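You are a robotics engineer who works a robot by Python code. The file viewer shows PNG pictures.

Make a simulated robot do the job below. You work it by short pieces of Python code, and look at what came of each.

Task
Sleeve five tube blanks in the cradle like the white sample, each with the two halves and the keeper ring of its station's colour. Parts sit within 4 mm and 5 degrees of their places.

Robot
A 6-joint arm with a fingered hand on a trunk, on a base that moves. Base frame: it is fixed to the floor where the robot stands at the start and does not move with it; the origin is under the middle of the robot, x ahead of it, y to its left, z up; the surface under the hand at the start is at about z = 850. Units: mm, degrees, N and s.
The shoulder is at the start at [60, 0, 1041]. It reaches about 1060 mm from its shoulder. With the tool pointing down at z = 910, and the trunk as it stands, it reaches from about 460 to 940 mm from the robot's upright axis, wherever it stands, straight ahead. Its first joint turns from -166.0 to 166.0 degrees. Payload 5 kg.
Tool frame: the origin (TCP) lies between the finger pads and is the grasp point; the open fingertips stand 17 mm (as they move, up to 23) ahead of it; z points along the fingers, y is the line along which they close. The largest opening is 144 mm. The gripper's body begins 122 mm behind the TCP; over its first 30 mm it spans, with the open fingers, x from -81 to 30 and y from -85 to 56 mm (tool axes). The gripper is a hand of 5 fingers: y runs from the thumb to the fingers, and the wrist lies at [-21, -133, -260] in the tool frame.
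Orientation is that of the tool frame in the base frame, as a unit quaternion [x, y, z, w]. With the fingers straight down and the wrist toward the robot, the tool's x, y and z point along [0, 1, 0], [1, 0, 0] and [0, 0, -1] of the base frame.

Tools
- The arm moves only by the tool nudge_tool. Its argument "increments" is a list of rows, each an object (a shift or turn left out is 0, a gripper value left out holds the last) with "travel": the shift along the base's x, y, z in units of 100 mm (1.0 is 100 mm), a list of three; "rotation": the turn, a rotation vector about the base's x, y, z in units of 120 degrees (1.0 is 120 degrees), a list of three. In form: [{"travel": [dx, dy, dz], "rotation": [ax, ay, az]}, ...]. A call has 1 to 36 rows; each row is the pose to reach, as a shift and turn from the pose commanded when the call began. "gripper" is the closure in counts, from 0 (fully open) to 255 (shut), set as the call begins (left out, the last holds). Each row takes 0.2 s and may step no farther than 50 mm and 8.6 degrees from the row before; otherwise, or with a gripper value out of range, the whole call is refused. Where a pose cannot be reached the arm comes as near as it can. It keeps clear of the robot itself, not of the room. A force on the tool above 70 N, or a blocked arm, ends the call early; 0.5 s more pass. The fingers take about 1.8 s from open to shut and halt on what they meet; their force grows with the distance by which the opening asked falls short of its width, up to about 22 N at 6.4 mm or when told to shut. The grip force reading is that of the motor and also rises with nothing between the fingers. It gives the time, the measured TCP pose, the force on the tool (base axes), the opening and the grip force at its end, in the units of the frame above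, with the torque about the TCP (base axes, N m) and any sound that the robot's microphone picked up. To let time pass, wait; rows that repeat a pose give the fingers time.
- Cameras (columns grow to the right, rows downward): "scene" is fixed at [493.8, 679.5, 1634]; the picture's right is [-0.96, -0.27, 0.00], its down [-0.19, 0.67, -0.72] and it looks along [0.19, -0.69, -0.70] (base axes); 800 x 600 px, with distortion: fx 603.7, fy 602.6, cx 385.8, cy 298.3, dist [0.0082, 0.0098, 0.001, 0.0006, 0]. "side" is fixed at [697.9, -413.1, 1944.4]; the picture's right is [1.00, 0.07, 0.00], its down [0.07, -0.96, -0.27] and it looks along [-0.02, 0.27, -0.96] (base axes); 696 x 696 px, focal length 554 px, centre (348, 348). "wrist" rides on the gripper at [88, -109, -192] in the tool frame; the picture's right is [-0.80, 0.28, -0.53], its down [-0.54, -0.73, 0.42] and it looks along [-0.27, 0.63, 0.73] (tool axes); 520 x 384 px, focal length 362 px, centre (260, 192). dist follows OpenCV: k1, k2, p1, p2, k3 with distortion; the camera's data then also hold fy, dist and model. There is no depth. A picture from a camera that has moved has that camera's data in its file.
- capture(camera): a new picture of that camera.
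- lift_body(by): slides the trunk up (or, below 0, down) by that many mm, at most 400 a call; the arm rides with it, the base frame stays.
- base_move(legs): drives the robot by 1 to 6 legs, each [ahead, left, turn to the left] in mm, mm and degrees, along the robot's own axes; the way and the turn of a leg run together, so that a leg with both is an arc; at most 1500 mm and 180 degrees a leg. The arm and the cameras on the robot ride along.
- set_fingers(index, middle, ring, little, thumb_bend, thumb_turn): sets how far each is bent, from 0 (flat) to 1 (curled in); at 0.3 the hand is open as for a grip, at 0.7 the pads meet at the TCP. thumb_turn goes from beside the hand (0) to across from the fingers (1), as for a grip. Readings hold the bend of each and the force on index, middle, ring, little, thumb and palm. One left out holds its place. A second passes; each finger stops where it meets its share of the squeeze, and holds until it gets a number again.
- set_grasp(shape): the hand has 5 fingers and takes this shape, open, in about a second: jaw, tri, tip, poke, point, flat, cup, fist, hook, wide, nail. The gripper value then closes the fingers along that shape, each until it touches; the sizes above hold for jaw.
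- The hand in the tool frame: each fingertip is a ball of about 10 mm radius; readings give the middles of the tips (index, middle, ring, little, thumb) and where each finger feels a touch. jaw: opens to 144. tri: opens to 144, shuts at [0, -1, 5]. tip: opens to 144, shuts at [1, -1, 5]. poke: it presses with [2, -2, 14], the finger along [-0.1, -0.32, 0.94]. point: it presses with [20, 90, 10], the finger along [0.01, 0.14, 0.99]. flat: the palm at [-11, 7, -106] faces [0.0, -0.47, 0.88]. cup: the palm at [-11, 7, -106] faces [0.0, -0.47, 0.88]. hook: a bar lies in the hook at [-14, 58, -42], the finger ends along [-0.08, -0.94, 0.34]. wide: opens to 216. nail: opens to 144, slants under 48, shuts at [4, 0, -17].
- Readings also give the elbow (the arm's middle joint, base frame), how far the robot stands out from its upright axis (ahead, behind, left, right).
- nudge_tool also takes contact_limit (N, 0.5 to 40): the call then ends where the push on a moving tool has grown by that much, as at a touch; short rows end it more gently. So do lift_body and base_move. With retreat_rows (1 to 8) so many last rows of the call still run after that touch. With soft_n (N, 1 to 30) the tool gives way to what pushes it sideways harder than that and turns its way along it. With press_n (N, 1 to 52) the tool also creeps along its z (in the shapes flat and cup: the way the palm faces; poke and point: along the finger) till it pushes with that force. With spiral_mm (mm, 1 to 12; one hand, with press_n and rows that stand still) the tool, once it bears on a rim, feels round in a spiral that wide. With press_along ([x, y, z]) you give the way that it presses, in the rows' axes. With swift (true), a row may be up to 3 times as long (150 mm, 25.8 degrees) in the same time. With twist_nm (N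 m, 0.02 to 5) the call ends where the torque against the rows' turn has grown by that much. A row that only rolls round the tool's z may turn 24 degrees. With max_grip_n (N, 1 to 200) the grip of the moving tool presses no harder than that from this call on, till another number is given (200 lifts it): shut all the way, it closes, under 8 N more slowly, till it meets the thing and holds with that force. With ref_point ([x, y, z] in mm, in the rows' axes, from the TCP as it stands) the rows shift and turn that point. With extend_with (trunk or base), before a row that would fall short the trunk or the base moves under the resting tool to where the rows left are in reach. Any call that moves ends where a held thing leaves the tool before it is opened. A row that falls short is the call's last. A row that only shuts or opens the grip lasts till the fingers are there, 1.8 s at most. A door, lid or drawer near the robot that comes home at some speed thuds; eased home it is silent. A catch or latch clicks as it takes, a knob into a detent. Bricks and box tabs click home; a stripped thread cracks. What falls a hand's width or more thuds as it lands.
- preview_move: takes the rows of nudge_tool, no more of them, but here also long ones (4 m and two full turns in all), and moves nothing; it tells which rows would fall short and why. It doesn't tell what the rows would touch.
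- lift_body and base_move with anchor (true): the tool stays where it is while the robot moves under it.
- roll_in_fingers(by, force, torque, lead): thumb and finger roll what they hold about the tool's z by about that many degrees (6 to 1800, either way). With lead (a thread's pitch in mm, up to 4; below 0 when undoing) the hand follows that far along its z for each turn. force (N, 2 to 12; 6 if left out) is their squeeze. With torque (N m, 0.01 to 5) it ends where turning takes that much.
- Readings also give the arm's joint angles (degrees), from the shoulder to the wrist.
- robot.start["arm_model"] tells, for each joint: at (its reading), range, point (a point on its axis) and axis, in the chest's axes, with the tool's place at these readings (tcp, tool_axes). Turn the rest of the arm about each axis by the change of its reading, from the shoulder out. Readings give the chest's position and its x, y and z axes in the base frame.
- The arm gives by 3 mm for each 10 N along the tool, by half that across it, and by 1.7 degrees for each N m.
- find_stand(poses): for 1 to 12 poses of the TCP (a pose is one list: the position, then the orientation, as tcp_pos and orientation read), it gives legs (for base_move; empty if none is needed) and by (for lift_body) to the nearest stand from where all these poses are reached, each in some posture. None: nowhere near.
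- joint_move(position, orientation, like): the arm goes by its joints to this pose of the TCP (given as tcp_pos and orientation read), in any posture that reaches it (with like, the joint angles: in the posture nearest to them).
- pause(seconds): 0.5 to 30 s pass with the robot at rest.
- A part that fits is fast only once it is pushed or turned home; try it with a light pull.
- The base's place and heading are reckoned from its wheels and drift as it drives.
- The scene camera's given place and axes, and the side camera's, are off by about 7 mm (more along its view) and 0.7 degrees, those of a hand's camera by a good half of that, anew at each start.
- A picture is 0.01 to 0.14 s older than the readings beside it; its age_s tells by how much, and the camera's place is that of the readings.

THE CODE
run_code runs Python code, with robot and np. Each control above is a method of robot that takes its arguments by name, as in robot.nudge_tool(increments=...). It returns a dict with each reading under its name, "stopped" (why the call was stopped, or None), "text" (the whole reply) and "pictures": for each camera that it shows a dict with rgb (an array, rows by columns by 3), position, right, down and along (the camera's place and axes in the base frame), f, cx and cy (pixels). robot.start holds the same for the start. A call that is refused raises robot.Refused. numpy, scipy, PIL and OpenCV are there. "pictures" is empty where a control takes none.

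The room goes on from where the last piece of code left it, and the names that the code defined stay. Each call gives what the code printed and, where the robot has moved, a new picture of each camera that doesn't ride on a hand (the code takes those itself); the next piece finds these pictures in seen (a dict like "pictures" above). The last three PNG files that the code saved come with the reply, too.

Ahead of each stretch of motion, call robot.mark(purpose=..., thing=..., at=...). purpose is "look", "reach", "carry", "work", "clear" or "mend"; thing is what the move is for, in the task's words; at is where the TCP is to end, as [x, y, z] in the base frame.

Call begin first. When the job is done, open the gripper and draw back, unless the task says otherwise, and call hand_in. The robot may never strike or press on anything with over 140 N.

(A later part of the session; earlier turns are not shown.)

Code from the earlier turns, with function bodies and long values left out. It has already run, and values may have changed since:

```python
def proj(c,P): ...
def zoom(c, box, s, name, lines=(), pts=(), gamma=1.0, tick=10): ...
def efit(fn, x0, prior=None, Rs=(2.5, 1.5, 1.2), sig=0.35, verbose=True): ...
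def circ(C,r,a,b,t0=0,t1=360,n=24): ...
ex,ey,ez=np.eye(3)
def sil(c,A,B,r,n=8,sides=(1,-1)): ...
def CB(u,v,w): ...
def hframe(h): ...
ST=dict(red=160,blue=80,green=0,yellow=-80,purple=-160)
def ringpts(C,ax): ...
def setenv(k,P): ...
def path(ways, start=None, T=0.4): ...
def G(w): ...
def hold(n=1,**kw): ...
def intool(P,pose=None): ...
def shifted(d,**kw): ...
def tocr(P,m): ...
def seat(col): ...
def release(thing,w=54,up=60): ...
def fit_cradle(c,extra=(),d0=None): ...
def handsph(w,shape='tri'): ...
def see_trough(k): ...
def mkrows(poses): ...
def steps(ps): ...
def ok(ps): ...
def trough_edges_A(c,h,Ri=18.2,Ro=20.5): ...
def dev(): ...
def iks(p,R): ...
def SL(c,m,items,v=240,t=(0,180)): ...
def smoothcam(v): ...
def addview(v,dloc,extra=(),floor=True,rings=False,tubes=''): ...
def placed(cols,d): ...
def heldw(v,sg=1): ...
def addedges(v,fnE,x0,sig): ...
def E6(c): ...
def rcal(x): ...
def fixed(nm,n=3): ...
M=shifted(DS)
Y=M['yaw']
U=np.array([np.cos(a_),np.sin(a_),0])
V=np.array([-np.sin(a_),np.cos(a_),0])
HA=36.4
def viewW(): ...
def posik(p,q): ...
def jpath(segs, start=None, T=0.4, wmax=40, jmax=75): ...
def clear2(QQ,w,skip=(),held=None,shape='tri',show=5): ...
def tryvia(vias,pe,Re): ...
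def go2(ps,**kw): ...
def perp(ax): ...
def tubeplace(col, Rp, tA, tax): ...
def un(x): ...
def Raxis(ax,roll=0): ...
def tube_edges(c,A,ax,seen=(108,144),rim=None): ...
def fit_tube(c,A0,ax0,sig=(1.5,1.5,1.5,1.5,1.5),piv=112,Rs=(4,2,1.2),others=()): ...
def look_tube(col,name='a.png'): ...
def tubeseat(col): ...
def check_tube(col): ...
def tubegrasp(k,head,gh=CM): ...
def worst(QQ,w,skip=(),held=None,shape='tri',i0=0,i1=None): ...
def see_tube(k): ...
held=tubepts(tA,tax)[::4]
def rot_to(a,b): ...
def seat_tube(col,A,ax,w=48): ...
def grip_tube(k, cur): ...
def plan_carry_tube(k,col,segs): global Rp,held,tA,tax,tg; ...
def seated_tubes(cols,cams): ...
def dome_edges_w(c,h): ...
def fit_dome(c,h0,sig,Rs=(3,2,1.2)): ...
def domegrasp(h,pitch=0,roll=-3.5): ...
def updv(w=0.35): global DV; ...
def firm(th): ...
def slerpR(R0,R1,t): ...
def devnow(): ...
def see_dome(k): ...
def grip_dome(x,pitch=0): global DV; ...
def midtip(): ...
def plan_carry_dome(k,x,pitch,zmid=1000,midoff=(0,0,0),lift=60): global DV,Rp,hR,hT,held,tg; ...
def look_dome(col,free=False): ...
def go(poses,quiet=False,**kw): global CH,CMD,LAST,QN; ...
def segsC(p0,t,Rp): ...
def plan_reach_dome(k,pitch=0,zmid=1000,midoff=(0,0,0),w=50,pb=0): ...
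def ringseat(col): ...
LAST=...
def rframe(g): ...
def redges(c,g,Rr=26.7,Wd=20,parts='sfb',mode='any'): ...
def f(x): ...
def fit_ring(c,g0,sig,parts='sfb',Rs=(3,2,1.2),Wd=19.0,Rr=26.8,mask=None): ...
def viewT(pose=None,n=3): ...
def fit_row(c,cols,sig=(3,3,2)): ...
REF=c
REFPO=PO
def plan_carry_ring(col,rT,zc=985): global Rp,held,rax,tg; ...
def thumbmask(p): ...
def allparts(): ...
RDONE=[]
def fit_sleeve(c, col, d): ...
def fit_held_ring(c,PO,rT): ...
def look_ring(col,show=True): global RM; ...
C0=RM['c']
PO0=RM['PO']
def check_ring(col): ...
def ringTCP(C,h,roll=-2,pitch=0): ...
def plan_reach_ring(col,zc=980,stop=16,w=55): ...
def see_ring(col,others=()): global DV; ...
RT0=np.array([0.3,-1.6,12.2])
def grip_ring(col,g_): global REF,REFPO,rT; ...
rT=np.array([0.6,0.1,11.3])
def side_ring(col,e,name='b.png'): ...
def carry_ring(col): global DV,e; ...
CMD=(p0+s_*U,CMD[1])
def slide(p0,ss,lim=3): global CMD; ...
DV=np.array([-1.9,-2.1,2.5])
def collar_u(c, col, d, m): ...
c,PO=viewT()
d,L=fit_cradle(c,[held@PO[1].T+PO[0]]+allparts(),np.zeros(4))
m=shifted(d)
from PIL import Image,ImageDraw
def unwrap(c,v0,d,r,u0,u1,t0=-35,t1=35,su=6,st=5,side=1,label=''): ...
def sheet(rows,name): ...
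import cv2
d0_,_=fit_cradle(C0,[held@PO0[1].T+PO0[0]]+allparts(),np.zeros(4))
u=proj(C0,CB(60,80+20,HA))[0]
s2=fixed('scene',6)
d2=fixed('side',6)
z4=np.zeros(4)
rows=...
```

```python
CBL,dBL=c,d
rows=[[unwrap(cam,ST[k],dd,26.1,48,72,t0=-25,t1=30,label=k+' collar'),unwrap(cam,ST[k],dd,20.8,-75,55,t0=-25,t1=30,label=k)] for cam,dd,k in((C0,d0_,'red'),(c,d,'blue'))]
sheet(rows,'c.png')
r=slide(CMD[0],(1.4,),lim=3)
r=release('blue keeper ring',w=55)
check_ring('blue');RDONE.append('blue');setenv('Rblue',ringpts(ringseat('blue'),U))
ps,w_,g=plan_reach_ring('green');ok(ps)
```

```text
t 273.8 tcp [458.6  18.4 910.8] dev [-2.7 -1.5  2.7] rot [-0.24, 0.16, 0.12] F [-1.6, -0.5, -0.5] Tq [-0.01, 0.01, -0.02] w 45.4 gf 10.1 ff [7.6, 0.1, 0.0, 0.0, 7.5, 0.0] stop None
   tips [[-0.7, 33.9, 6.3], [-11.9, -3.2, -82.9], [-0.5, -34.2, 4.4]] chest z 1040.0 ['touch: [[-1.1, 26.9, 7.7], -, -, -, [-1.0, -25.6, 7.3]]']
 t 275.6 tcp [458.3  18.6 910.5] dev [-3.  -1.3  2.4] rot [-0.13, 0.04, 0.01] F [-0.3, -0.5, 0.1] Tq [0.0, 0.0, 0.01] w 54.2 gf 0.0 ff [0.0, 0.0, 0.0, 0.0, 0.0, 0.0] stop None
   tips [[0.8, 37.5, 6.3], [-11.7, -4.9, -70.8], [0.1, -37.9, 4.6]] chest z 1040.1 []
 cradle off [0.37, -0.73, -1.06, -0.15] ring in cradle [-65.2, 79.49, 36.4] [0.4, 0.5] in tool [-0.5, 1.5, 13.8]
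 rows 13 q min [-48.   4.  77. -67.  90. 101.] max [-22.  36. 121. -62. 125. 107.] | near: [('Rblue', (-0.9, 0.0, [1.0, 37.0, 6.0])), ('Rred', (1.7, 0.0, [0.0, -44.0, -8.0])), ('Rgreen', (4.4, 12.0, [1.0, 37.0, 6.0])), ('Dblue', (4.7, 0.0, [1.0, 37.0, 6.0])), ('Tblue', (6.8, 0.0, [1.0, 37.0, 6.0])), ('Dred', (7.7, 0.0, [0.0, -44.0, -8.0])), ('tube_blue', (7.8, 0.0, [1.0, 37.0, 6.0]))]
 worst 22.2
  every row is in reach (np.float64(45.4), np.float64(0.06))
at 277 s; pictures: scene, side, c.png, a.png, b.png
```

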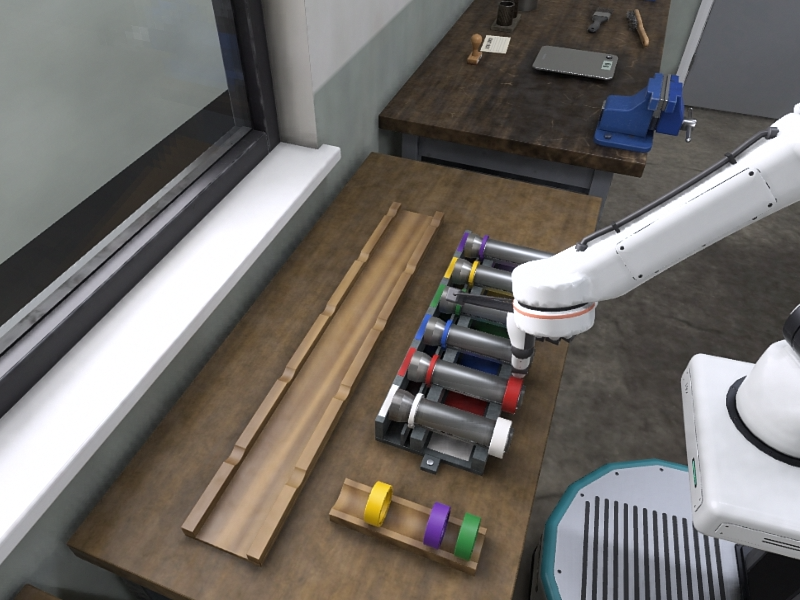

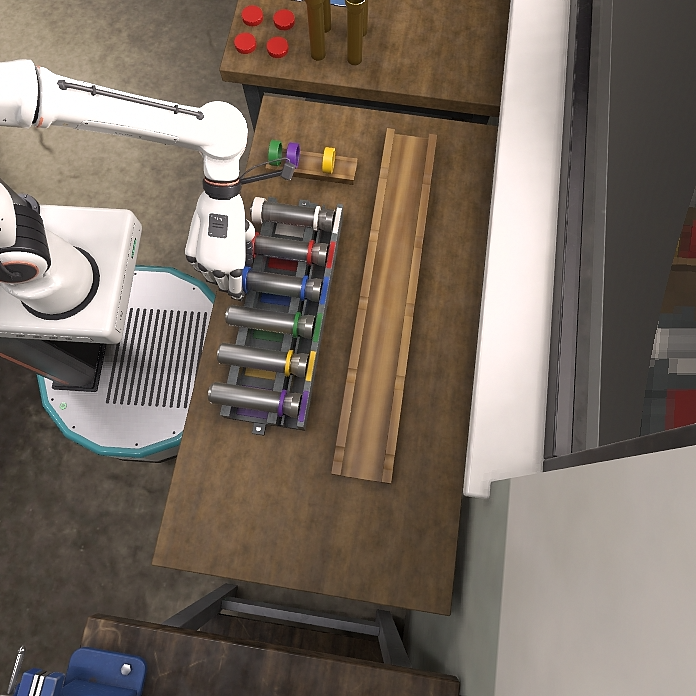

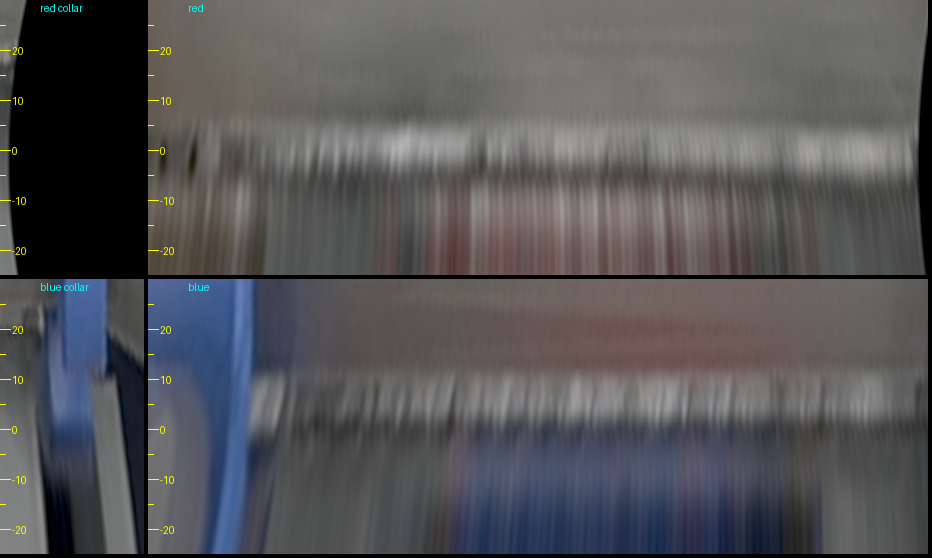

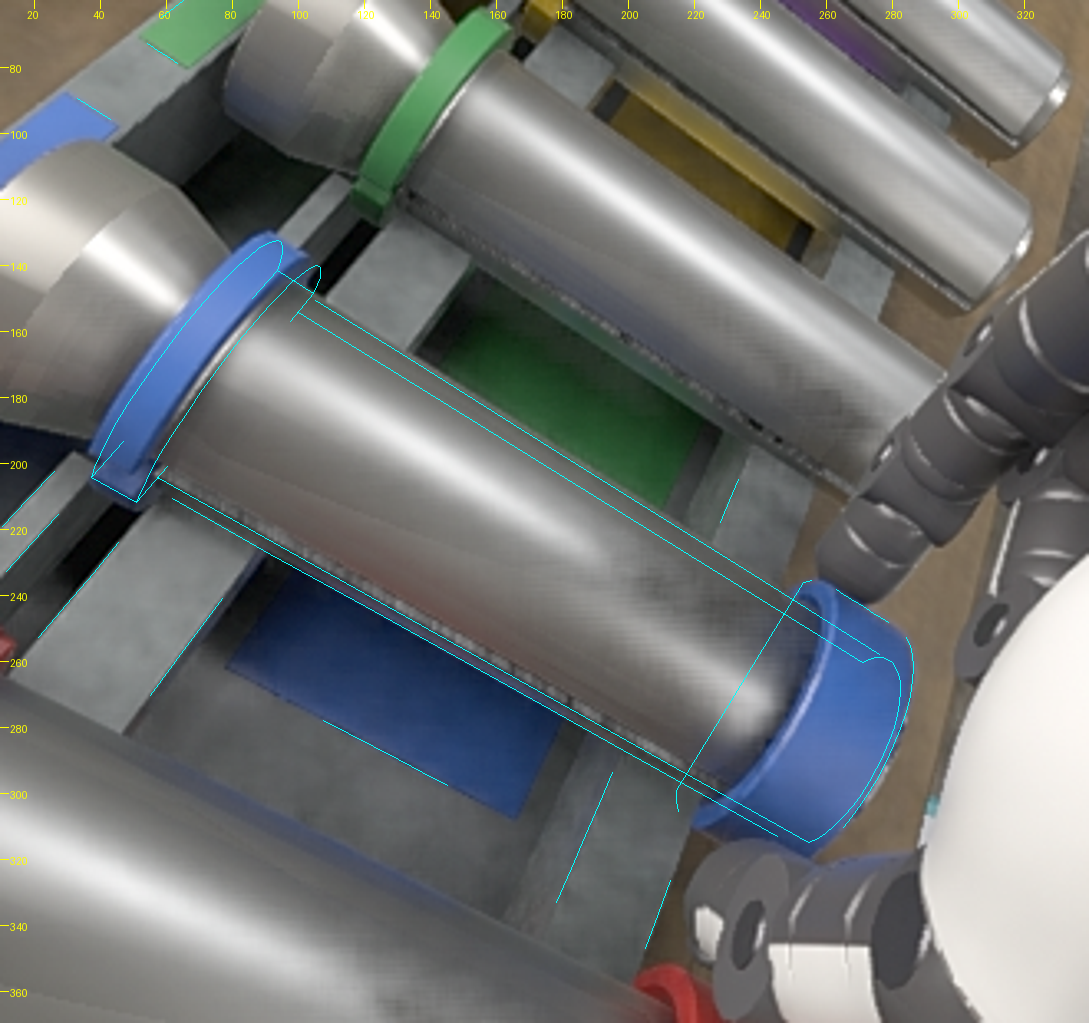

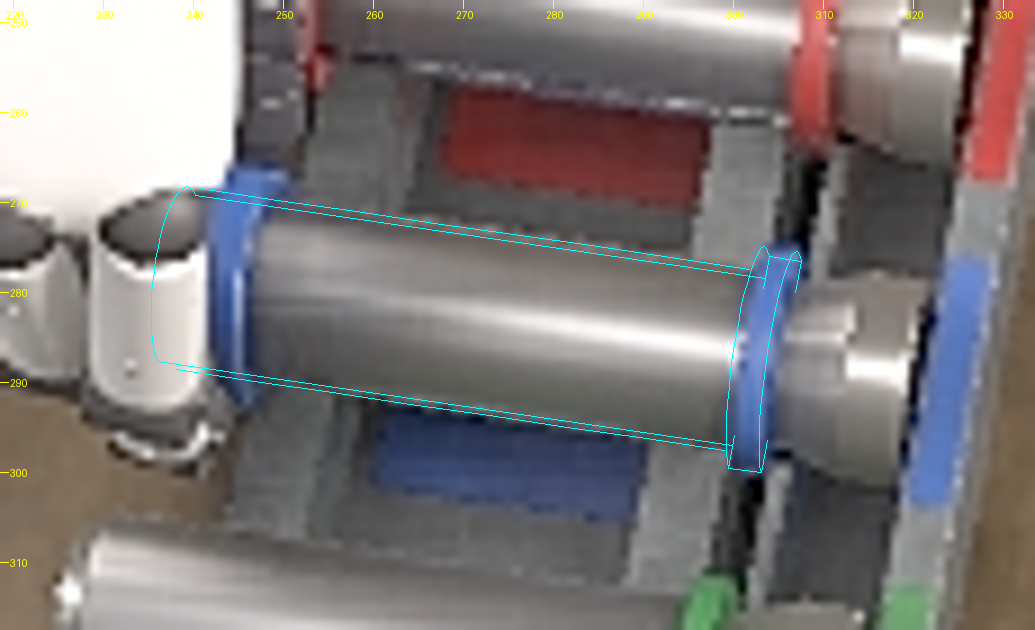

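```python
if w_>8:
    robot.mark(purpose='reach',thing='green keeper ring',at=g.round(1).tolist())
    r=go2(ps);g_=see_ring('green')
    def seams(ks,name='b.png',n=6):
        c,PO=viewT(n=n);d,L=fit_cradle(c,allparts(),np.zeros(4));print(' cradle',d.round(2),'cam',tocr(c['position'],M).round())
        VV=dict(ST,sample=240)
        sheet([[unwrap(c,VV[k],d,26.1,48,72,t0=-25,t1=30,label=k+' collar'),unwrap(c,VV[k],d,20.8,-75,55,t0=-25,t1=30,label=k)] for k in ks],name);return c,d,L
    CS,dS,L=seams(['sample','red','blue','green'])
    zoom(CS,(190,0,420,200),5,'c.png',lines=L,gamma=.65,tick=20)
```

```text
t 279.9 tcp [490.1 325.8 917.8] dev [-2.  -1.5  1.9] rot [-0.14, -0.08, -0.1] F [-0.7, 0.2, 0.3] Tq [-0.03, -0.03, -0.01] w 54.2 gf 0.0 ff [0.0, 0.0, 0.1, 0.0, 0.0, 0.1] stop None
   tips [[0.8, 37.5, 6.3], [-12.2, -4.6, -67.0], [0.1, -37.9, 4.6]] chest z 1041.2 []
 dev [-2.4 -1.6  2.6] ring off [-0.6 -0.6  0. ] in tool [0.2, -1.17, 28.04] free depth [0.5, -1.55, 27.33] [ 0.  -0.9]
 cradle [-1.1 -0.2 -0.   0. ] cam [ 27. 500. 245.]
at 281 s; pictures: scene, side, a.png, b.png, c.png
```

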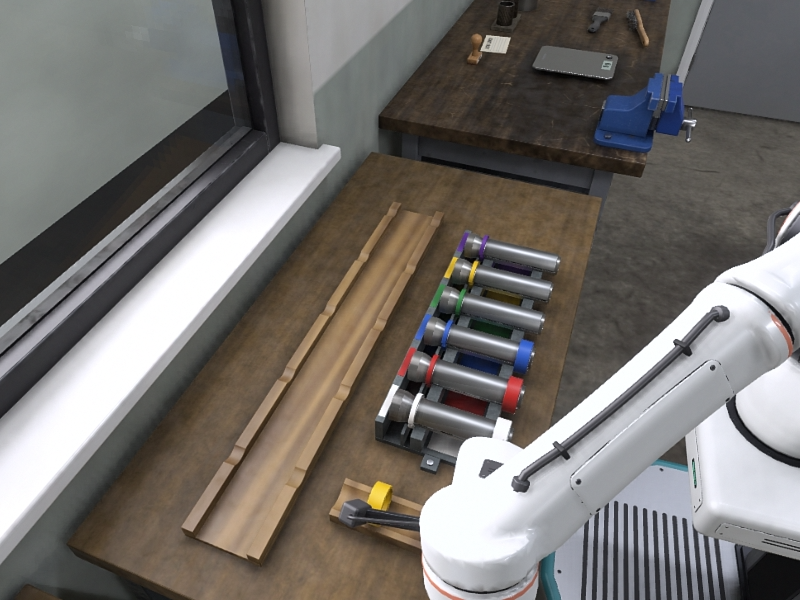

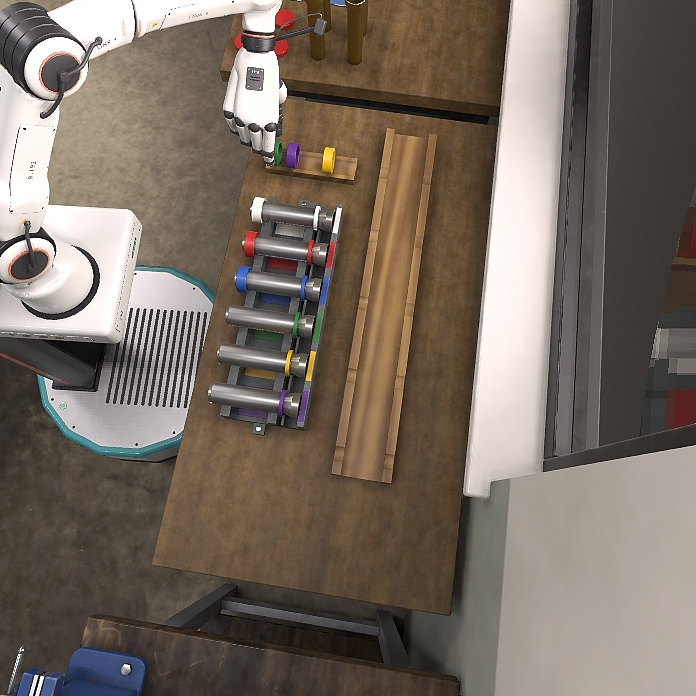

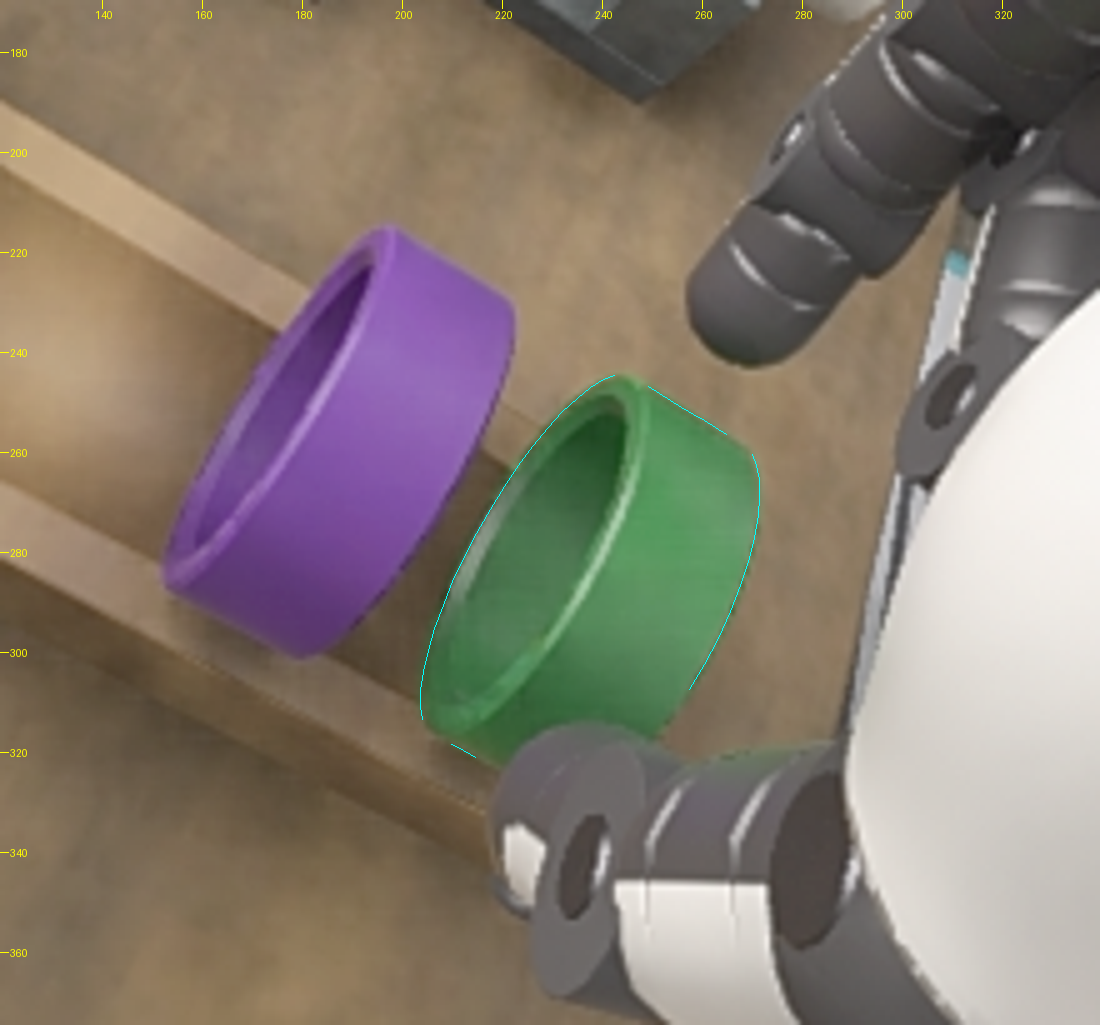

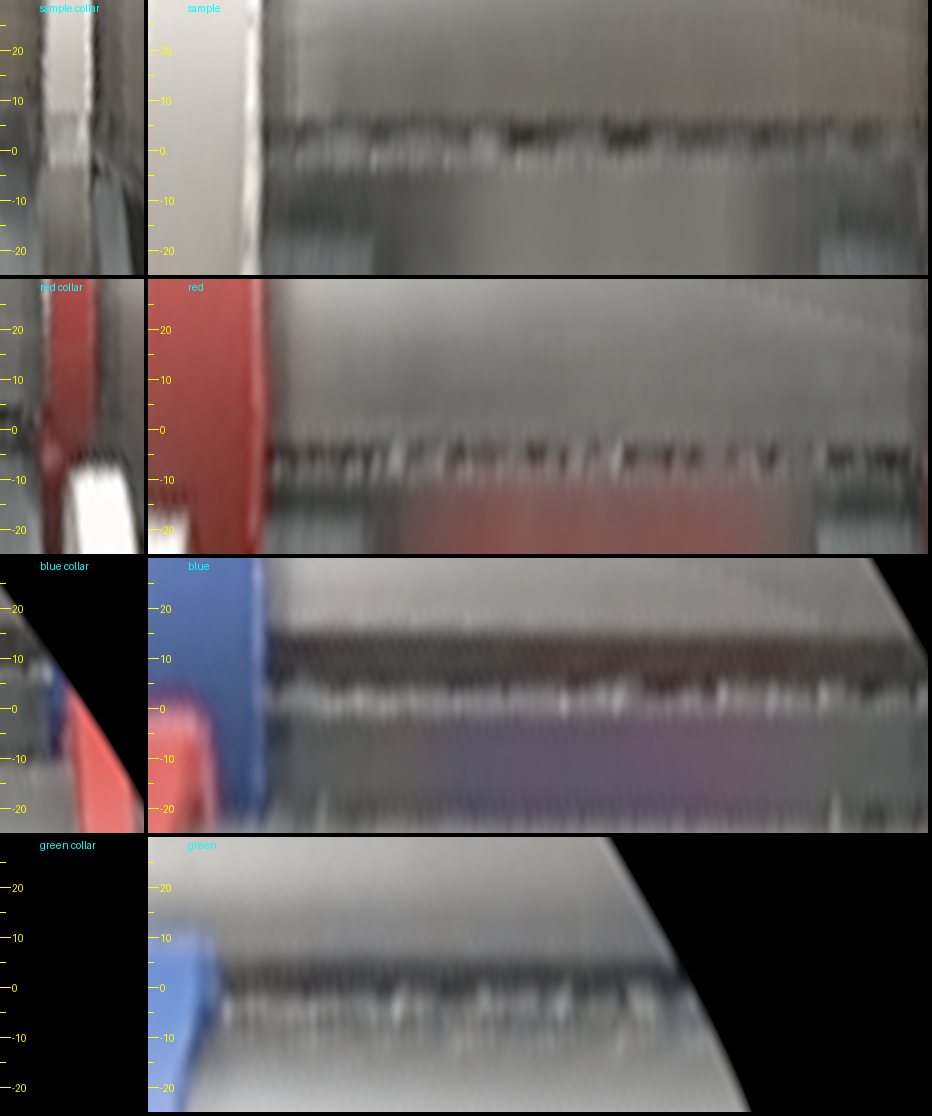

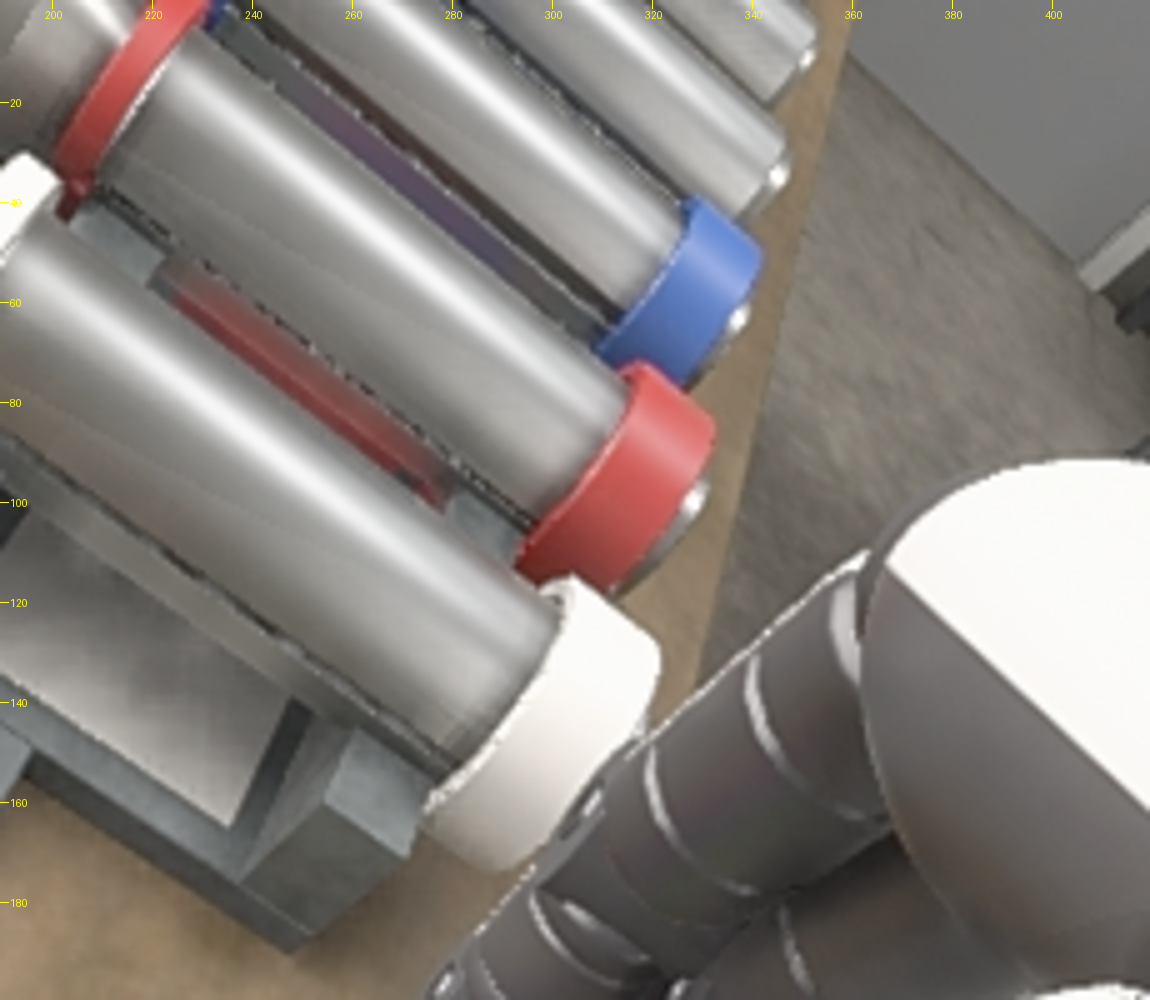

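```python
def grip_ring(col,g_):
    global rT,REF,REFPO
    PO=(CMD[0]+DV,CMD[1]);t_=intool(g_[:3],PO);p1=CMD[0]+CMD[1]@(t_-RT0)
    r=go(path([(p1,CMD[1],60)],T=0.2),gripper=G(60))
    r=hold(3,gripper=255,max_grip_n=10);ok_=firm(6)
    c,PO=viewT();dz=(devnow()-DV)[2]*0.4
    g1=fit_ring(c,np.r_[g_[:3]-[0,0,dz],Y,0],[3,3,.02,1.5,1.5],mask=thumbmask);g2=fit_ring(c,np.r_[g_[:3],Y,0],[3,3,3,1.5,1.5],mask=thumbmask)
    rT=intool(g1[:3],PO);print(' ring in tool',rT.round(2).tolist(),'free depth',intool(g2[:3],PO).round(2).tolist(),(g1[3:]-[Y,0]).round(1),'dev',devnow().round(1))
    REF,REFPO=c,PO;zoom(c,(140,180,340,360),5,'c.png',lines=fit_ring.L,gamma=0.7,tick=20)
    return ok_ and abs(rT[0])<2.5 and 43<LAST['width']<51
RT0=np.array([0.3,-1.0,12.2]);DVS=np.array([-2.2,-2.3,1.6])
if grip_ring('green',g_): carry_ring('green')
```

```text
t 283.0 tcp [489.9 325.3 902.6] dev [-2.1 -1.7  2.6] rot [-0.02, -0.08, -0.1] F [-0.1, -0.2, -1.0] Tq [-0.01, 0.0, 0.0] w 58.0 gf 0.1 ff [0.0, 0.1, 0.0, 0.1, 0.0, 0.0] stop None
   tips [[0.1, 40.3, 6.2], [-12.2, -4.6, -67.0], [0.1, -40.6, 4.0]] chest z 1041.2 []
 t 284.7 tcp [490.3 325.1 902.4] dev [-1.7 -1.9  2.4] rot [-0.14, -0.08, -0.1] F [1.1, -0.8, 0.1] Tq [-0.04, 0.02, 0.03] w 47.1 gf 10.2 ff [9.1, 0.1, 0.1, 0.1, 8.6, 0.0] stop None
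   tips [[0.7, 32.5, 4.6], [-12.1, -5.4, -80.5], [-0.9, -34.9, 3.9]] chest z 1041.2 ['touch: [[0.1, 24.8, 7.2], -, -, -, [0.4, -26.9, 7.3]]']
 ring in tool [0.71, -1.28, 12.17] free depth [0.89, -1.56, 11.75] [ 0.1 -1.4] dev [-2.3 -2.   2.8]
 rows 17 q min [-48.  -7.  78. -68.  83.  96.] max [-13.  37. 132. -63. 126. 106.] | near: [('held-rack', (2.1, 0.0)), ('held-tube_green', (5.1, 14.0)), ('held-Dgreen', (7.8, 16.0)), ('held-Tgreen', (7.9, 16.0)), ('tube_green', (9.7, 16.0, [1.0, 33.0, 6.0])), ('Dgreen', (10.5, 16.0, [1.0, 33.0, 6.0])), ('Tgreen', (11.2, 16.0, [1.0, 33.0, 6.0]))]
 worst 18.2
  every row is in reach (np.float64(45.0), np.float64(0.05))
 t 289.3 tcp [419.3 -60.4 912.5] dev [-2.6 -2.1  3.5] rot [-0.02, 0.04, 0.01] F [0.1, 0.1, -1.0] Tq [0.0, 0.04, 0.0] w 45.4 gf 10.2 ff [8.4, 0.0, 0.0, 0.0, 8.3, 0.0] stop None
   tips [[0.7, 32.5, 4.6], [-12.5, -3.8, -83.1], [-0.9, -34.9, 3.9]] chest z 1041.2 ['touch: [[0.2, 24.6, 6.8], -, -, -, [-0.2, -27.0, 7.1]]']
 dev [-2.6 -1.4  3.2] tips mid -1.1999999999999993
 cradle off [-0.34, -0.45, -0.79, 0.01] sleeve n,yaw,r [-1.06, -0.06, 20.15] | ring in tool [0.96, -1.67, 12.16] yaw,pitch [0.06, -1.96]
 ring from sleeve end: u -18.70 v 2.20 w 1.59 | across ray 1.17 along ray 2.45 ray 0.48 0.88
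at 289 s; pictures: scene, side, c.png, a.png, b.png
```

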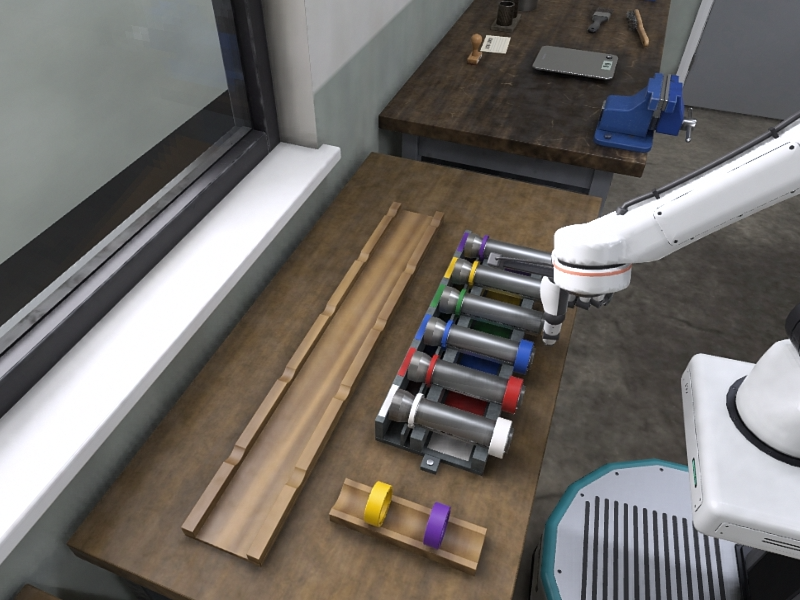

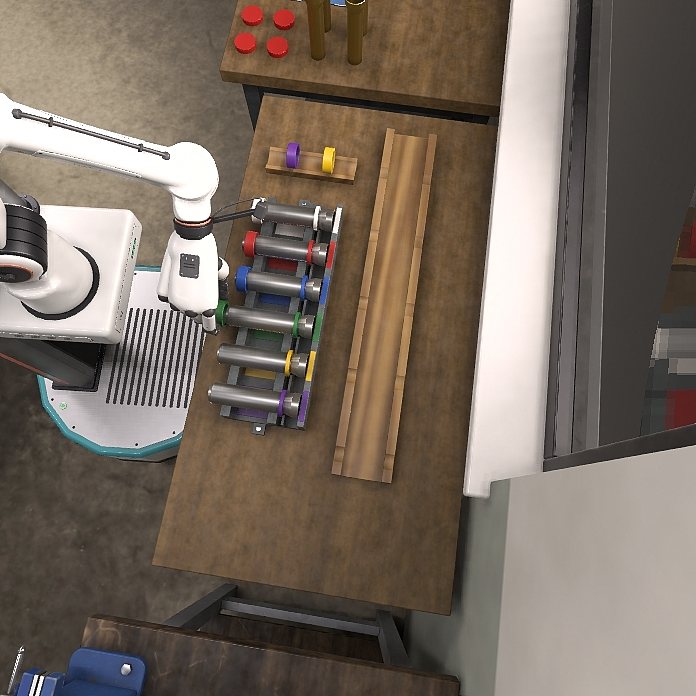

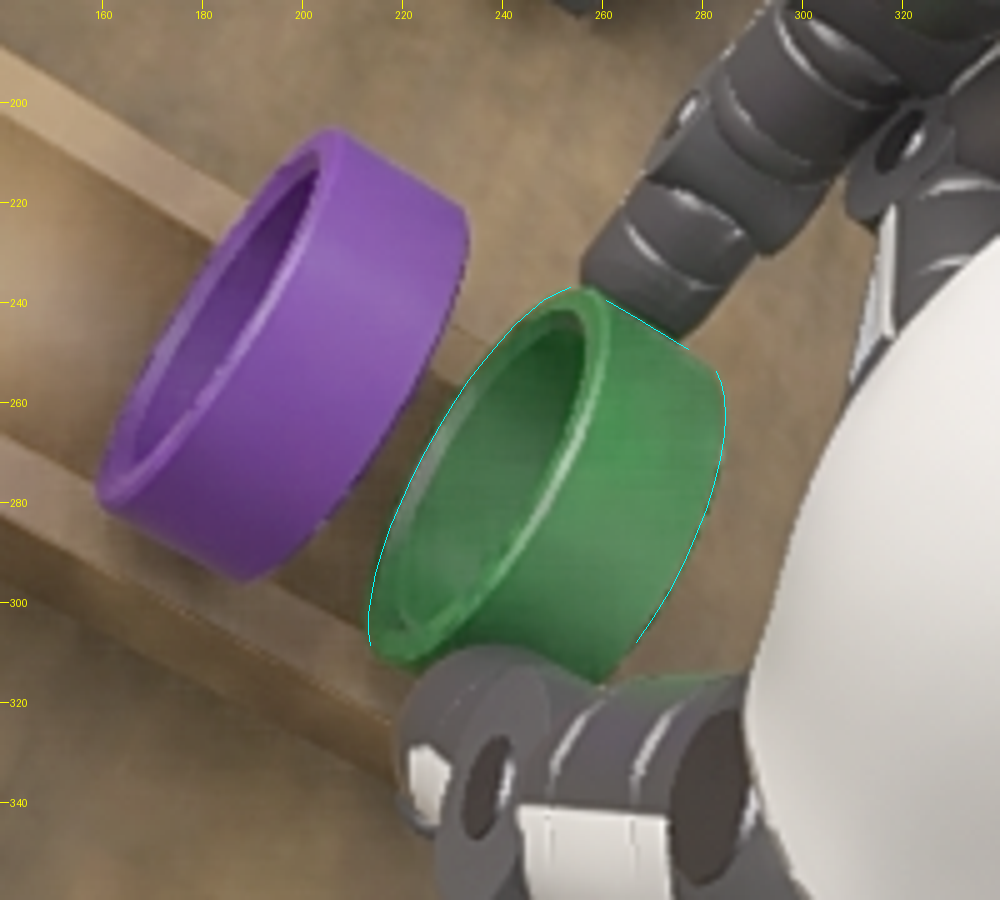

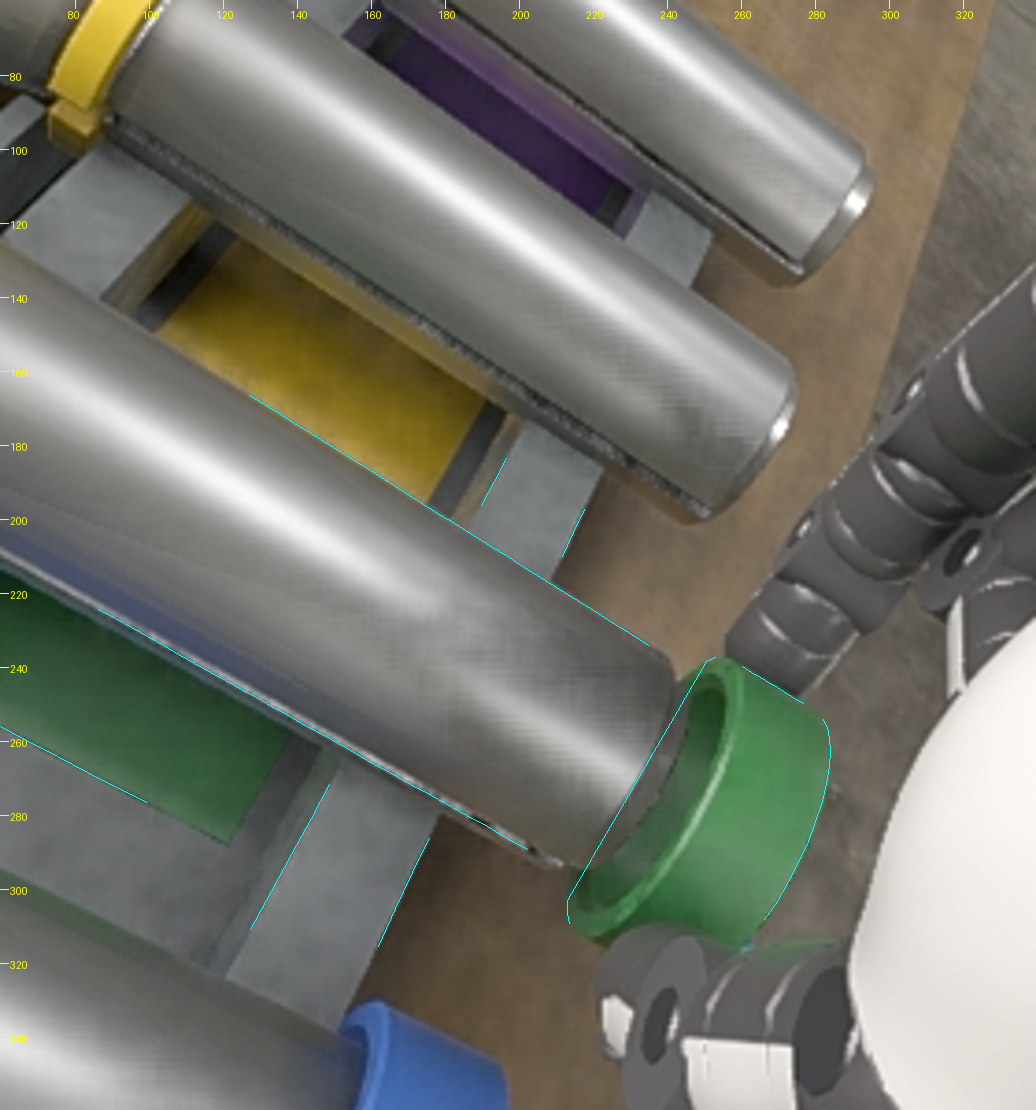

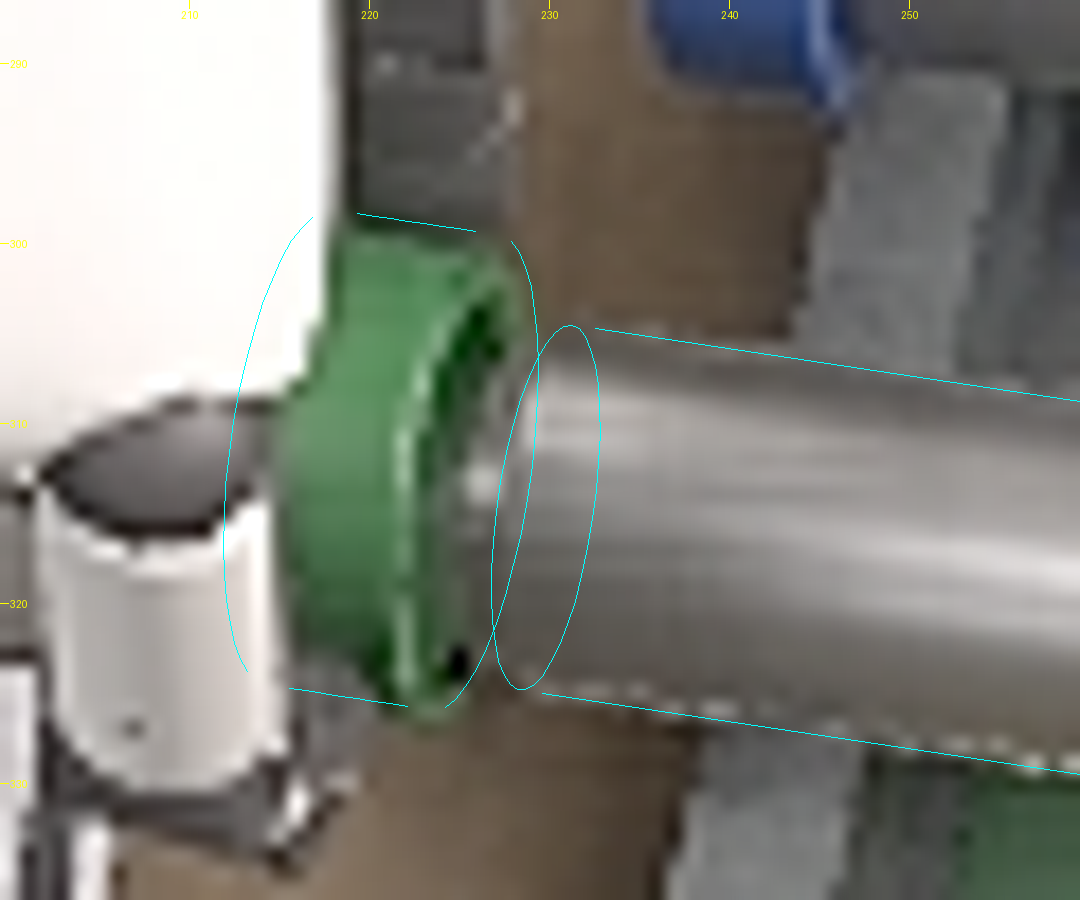

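```python
def fit_sleeve(c,col,d):
    A0=CB(-76.5,ST[col],HA)+d[:3];v_=c['position']-A0;v_-=U*(v_@U);ray=v_/np.linalg.norm(v_);n=np.cross(ray,U);n*=np.sign(n@V)
    def f(x):
        ax=U+np.radians(x[1])*n;A=A0+x[0]*n
        return [(c,min(sil(c,A+ax*3,A+ax*85,21.13,40),key=lambda e:e[0]@V),'any')]
    x0=np.array([-0.3,0]);x,s=efit(f,x0,lambda x:(x-x0)/[2,.5],Rs=(2.5,1.5,1.2),verbose=False);fit_sleeve.L=[proj(c,e[1]) for e in f(x)]
    return A0+x[0]*n,n,ray,x
def side_off(col,uc,d2=None):
    # ring against sleeve, across the side camera's view (mm, + toward +v/up)
    d2=fixed('side',6) if d2 is None else d2;A0=CB(-76.5,dict(ST,sample=240)[col],HA);v_=d2['position']-A0;v_-=U*(v_@U);ray=v_/np.linalg.norm(v_);n=np.cross(ray,U);n*=np.sign(n@V)
    fs=lambda x:[(d2,e,'any') for e in sil(d2,A0+x[0]*n+U*24,A0+x[0]*n+U*60,x[1],20)]
    xs,_=efit(fs,[0,20.9],lambda x:(x-[0,20.9])/np.array([2,.3]),Rs=(1.5,1.2,1.2),verbose=False)
    C=A0+U*(uc+76.5);b=np.cross(ray,U)
    def fr(x):
        Cc=C+x[0]*n;top=max(sil(d2,Cc-U*3,Cc+U*7,26.8,10),key=lambda e:e[0]@V);return [(d2,top,'any')]
    xr,_=efit(fr,[0.],lambda x:x/3,Rs=(1.8,1.2,1.2),verbose=False)
    return round(xr[0],2),xs.round(2).tolist(),round(xr[0]-xs[0],2),(n@V).round(2),n[2].round(2)
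e=look_ring('green');print('green',side_off('green',-76.5+e@U))
for k in('blue','red'): print(k,'seated',side_off(k,-65.2))
```

```text
cradle off [-0.34, -0.45, -0.8, 0.01] sleeve n,yaw,r [-0.12, 0.01] | ring in tool [1.28, -1.76, 12.15] yaw,pitch [-0.27, -0.96]
 ring from sleeve end: u -18.38 v 1.47 w 2.05 | across ray 0.31 along ray 2.50 ray 0.48 0.88
green (np.float64(0.24), [0.24, 20.93], np.float64(-0.01), np.float64(0.95), np.float64(0.3))
blue seated (np.float64(0.41), [0.32, 21.01], np.float64(0.09), np.float64(0.93), np.float64(0.36))
red seated (np.float64(0.35), [1.29, 20.73], np.float64(-0.93), np.float64(0.91), np.float64(0.42))
at 289 s; pictures: a.png
```

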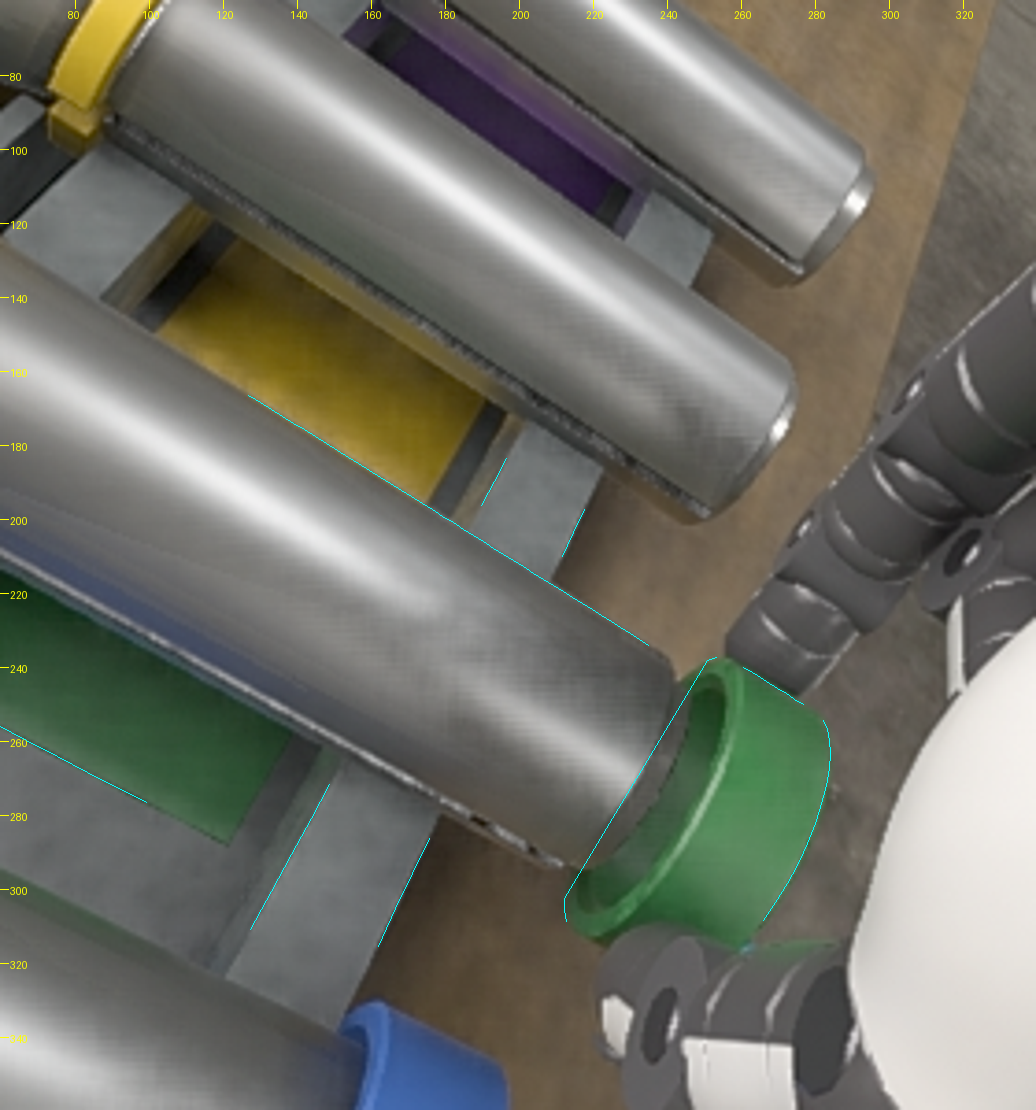

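```python
robot.mark(purpose='work',thing='green keeper ring',at=(CMD[0]+DV+30*U).round(1).tolist())
r=slide(CMD[0]-0.8*V,(2,5.5),lim=2.5)
e=look_ring('green');side_ring('green',e);print(side_off('green',-76.5+e@U))
```

```text
t 290.0 tcp [426.  -61.3 912.1] dev [-1.3 -1.7  3.1] rot [-0.01, 0.15, 0.01] F [-0.8, 0.2, -1.7] Tq [0.0, 0.04, 0.03] w 45.4 gf 10.4 ff [8.4, 0.1, 0.0, 0.0, 8.3, 0.0] stop None
   tips [[0.7, 32.5, 4.6], [-12.5, -3.8, -83.1], [-0.9, -34.9, 3.9]] chest z 1041.3 ['touch: [[0.3, 25.0, 7.1], -, -, -, [0.3, -26.3, 7.0]]']
 cradle off [-1.03, -0.37, -1.07, -0.07] sleeve n,yaw,r [0.02, -0.04] | ring in tool [0.96, -1.69, 12.16] yaw,pitch [-0.31, -1.73]
 ring from sleeve end: u -12.50 v 0.46 w 2.39 | across ray -0.73 along ray 2.32 ray 0.48 0.88
(np.float64(0.14), [0.16, 20.95], np.float64(-0.02), np.float64(0.95), np.float64(0.3))
at 290 s; pictures: scene, side, a.png, b.png
```

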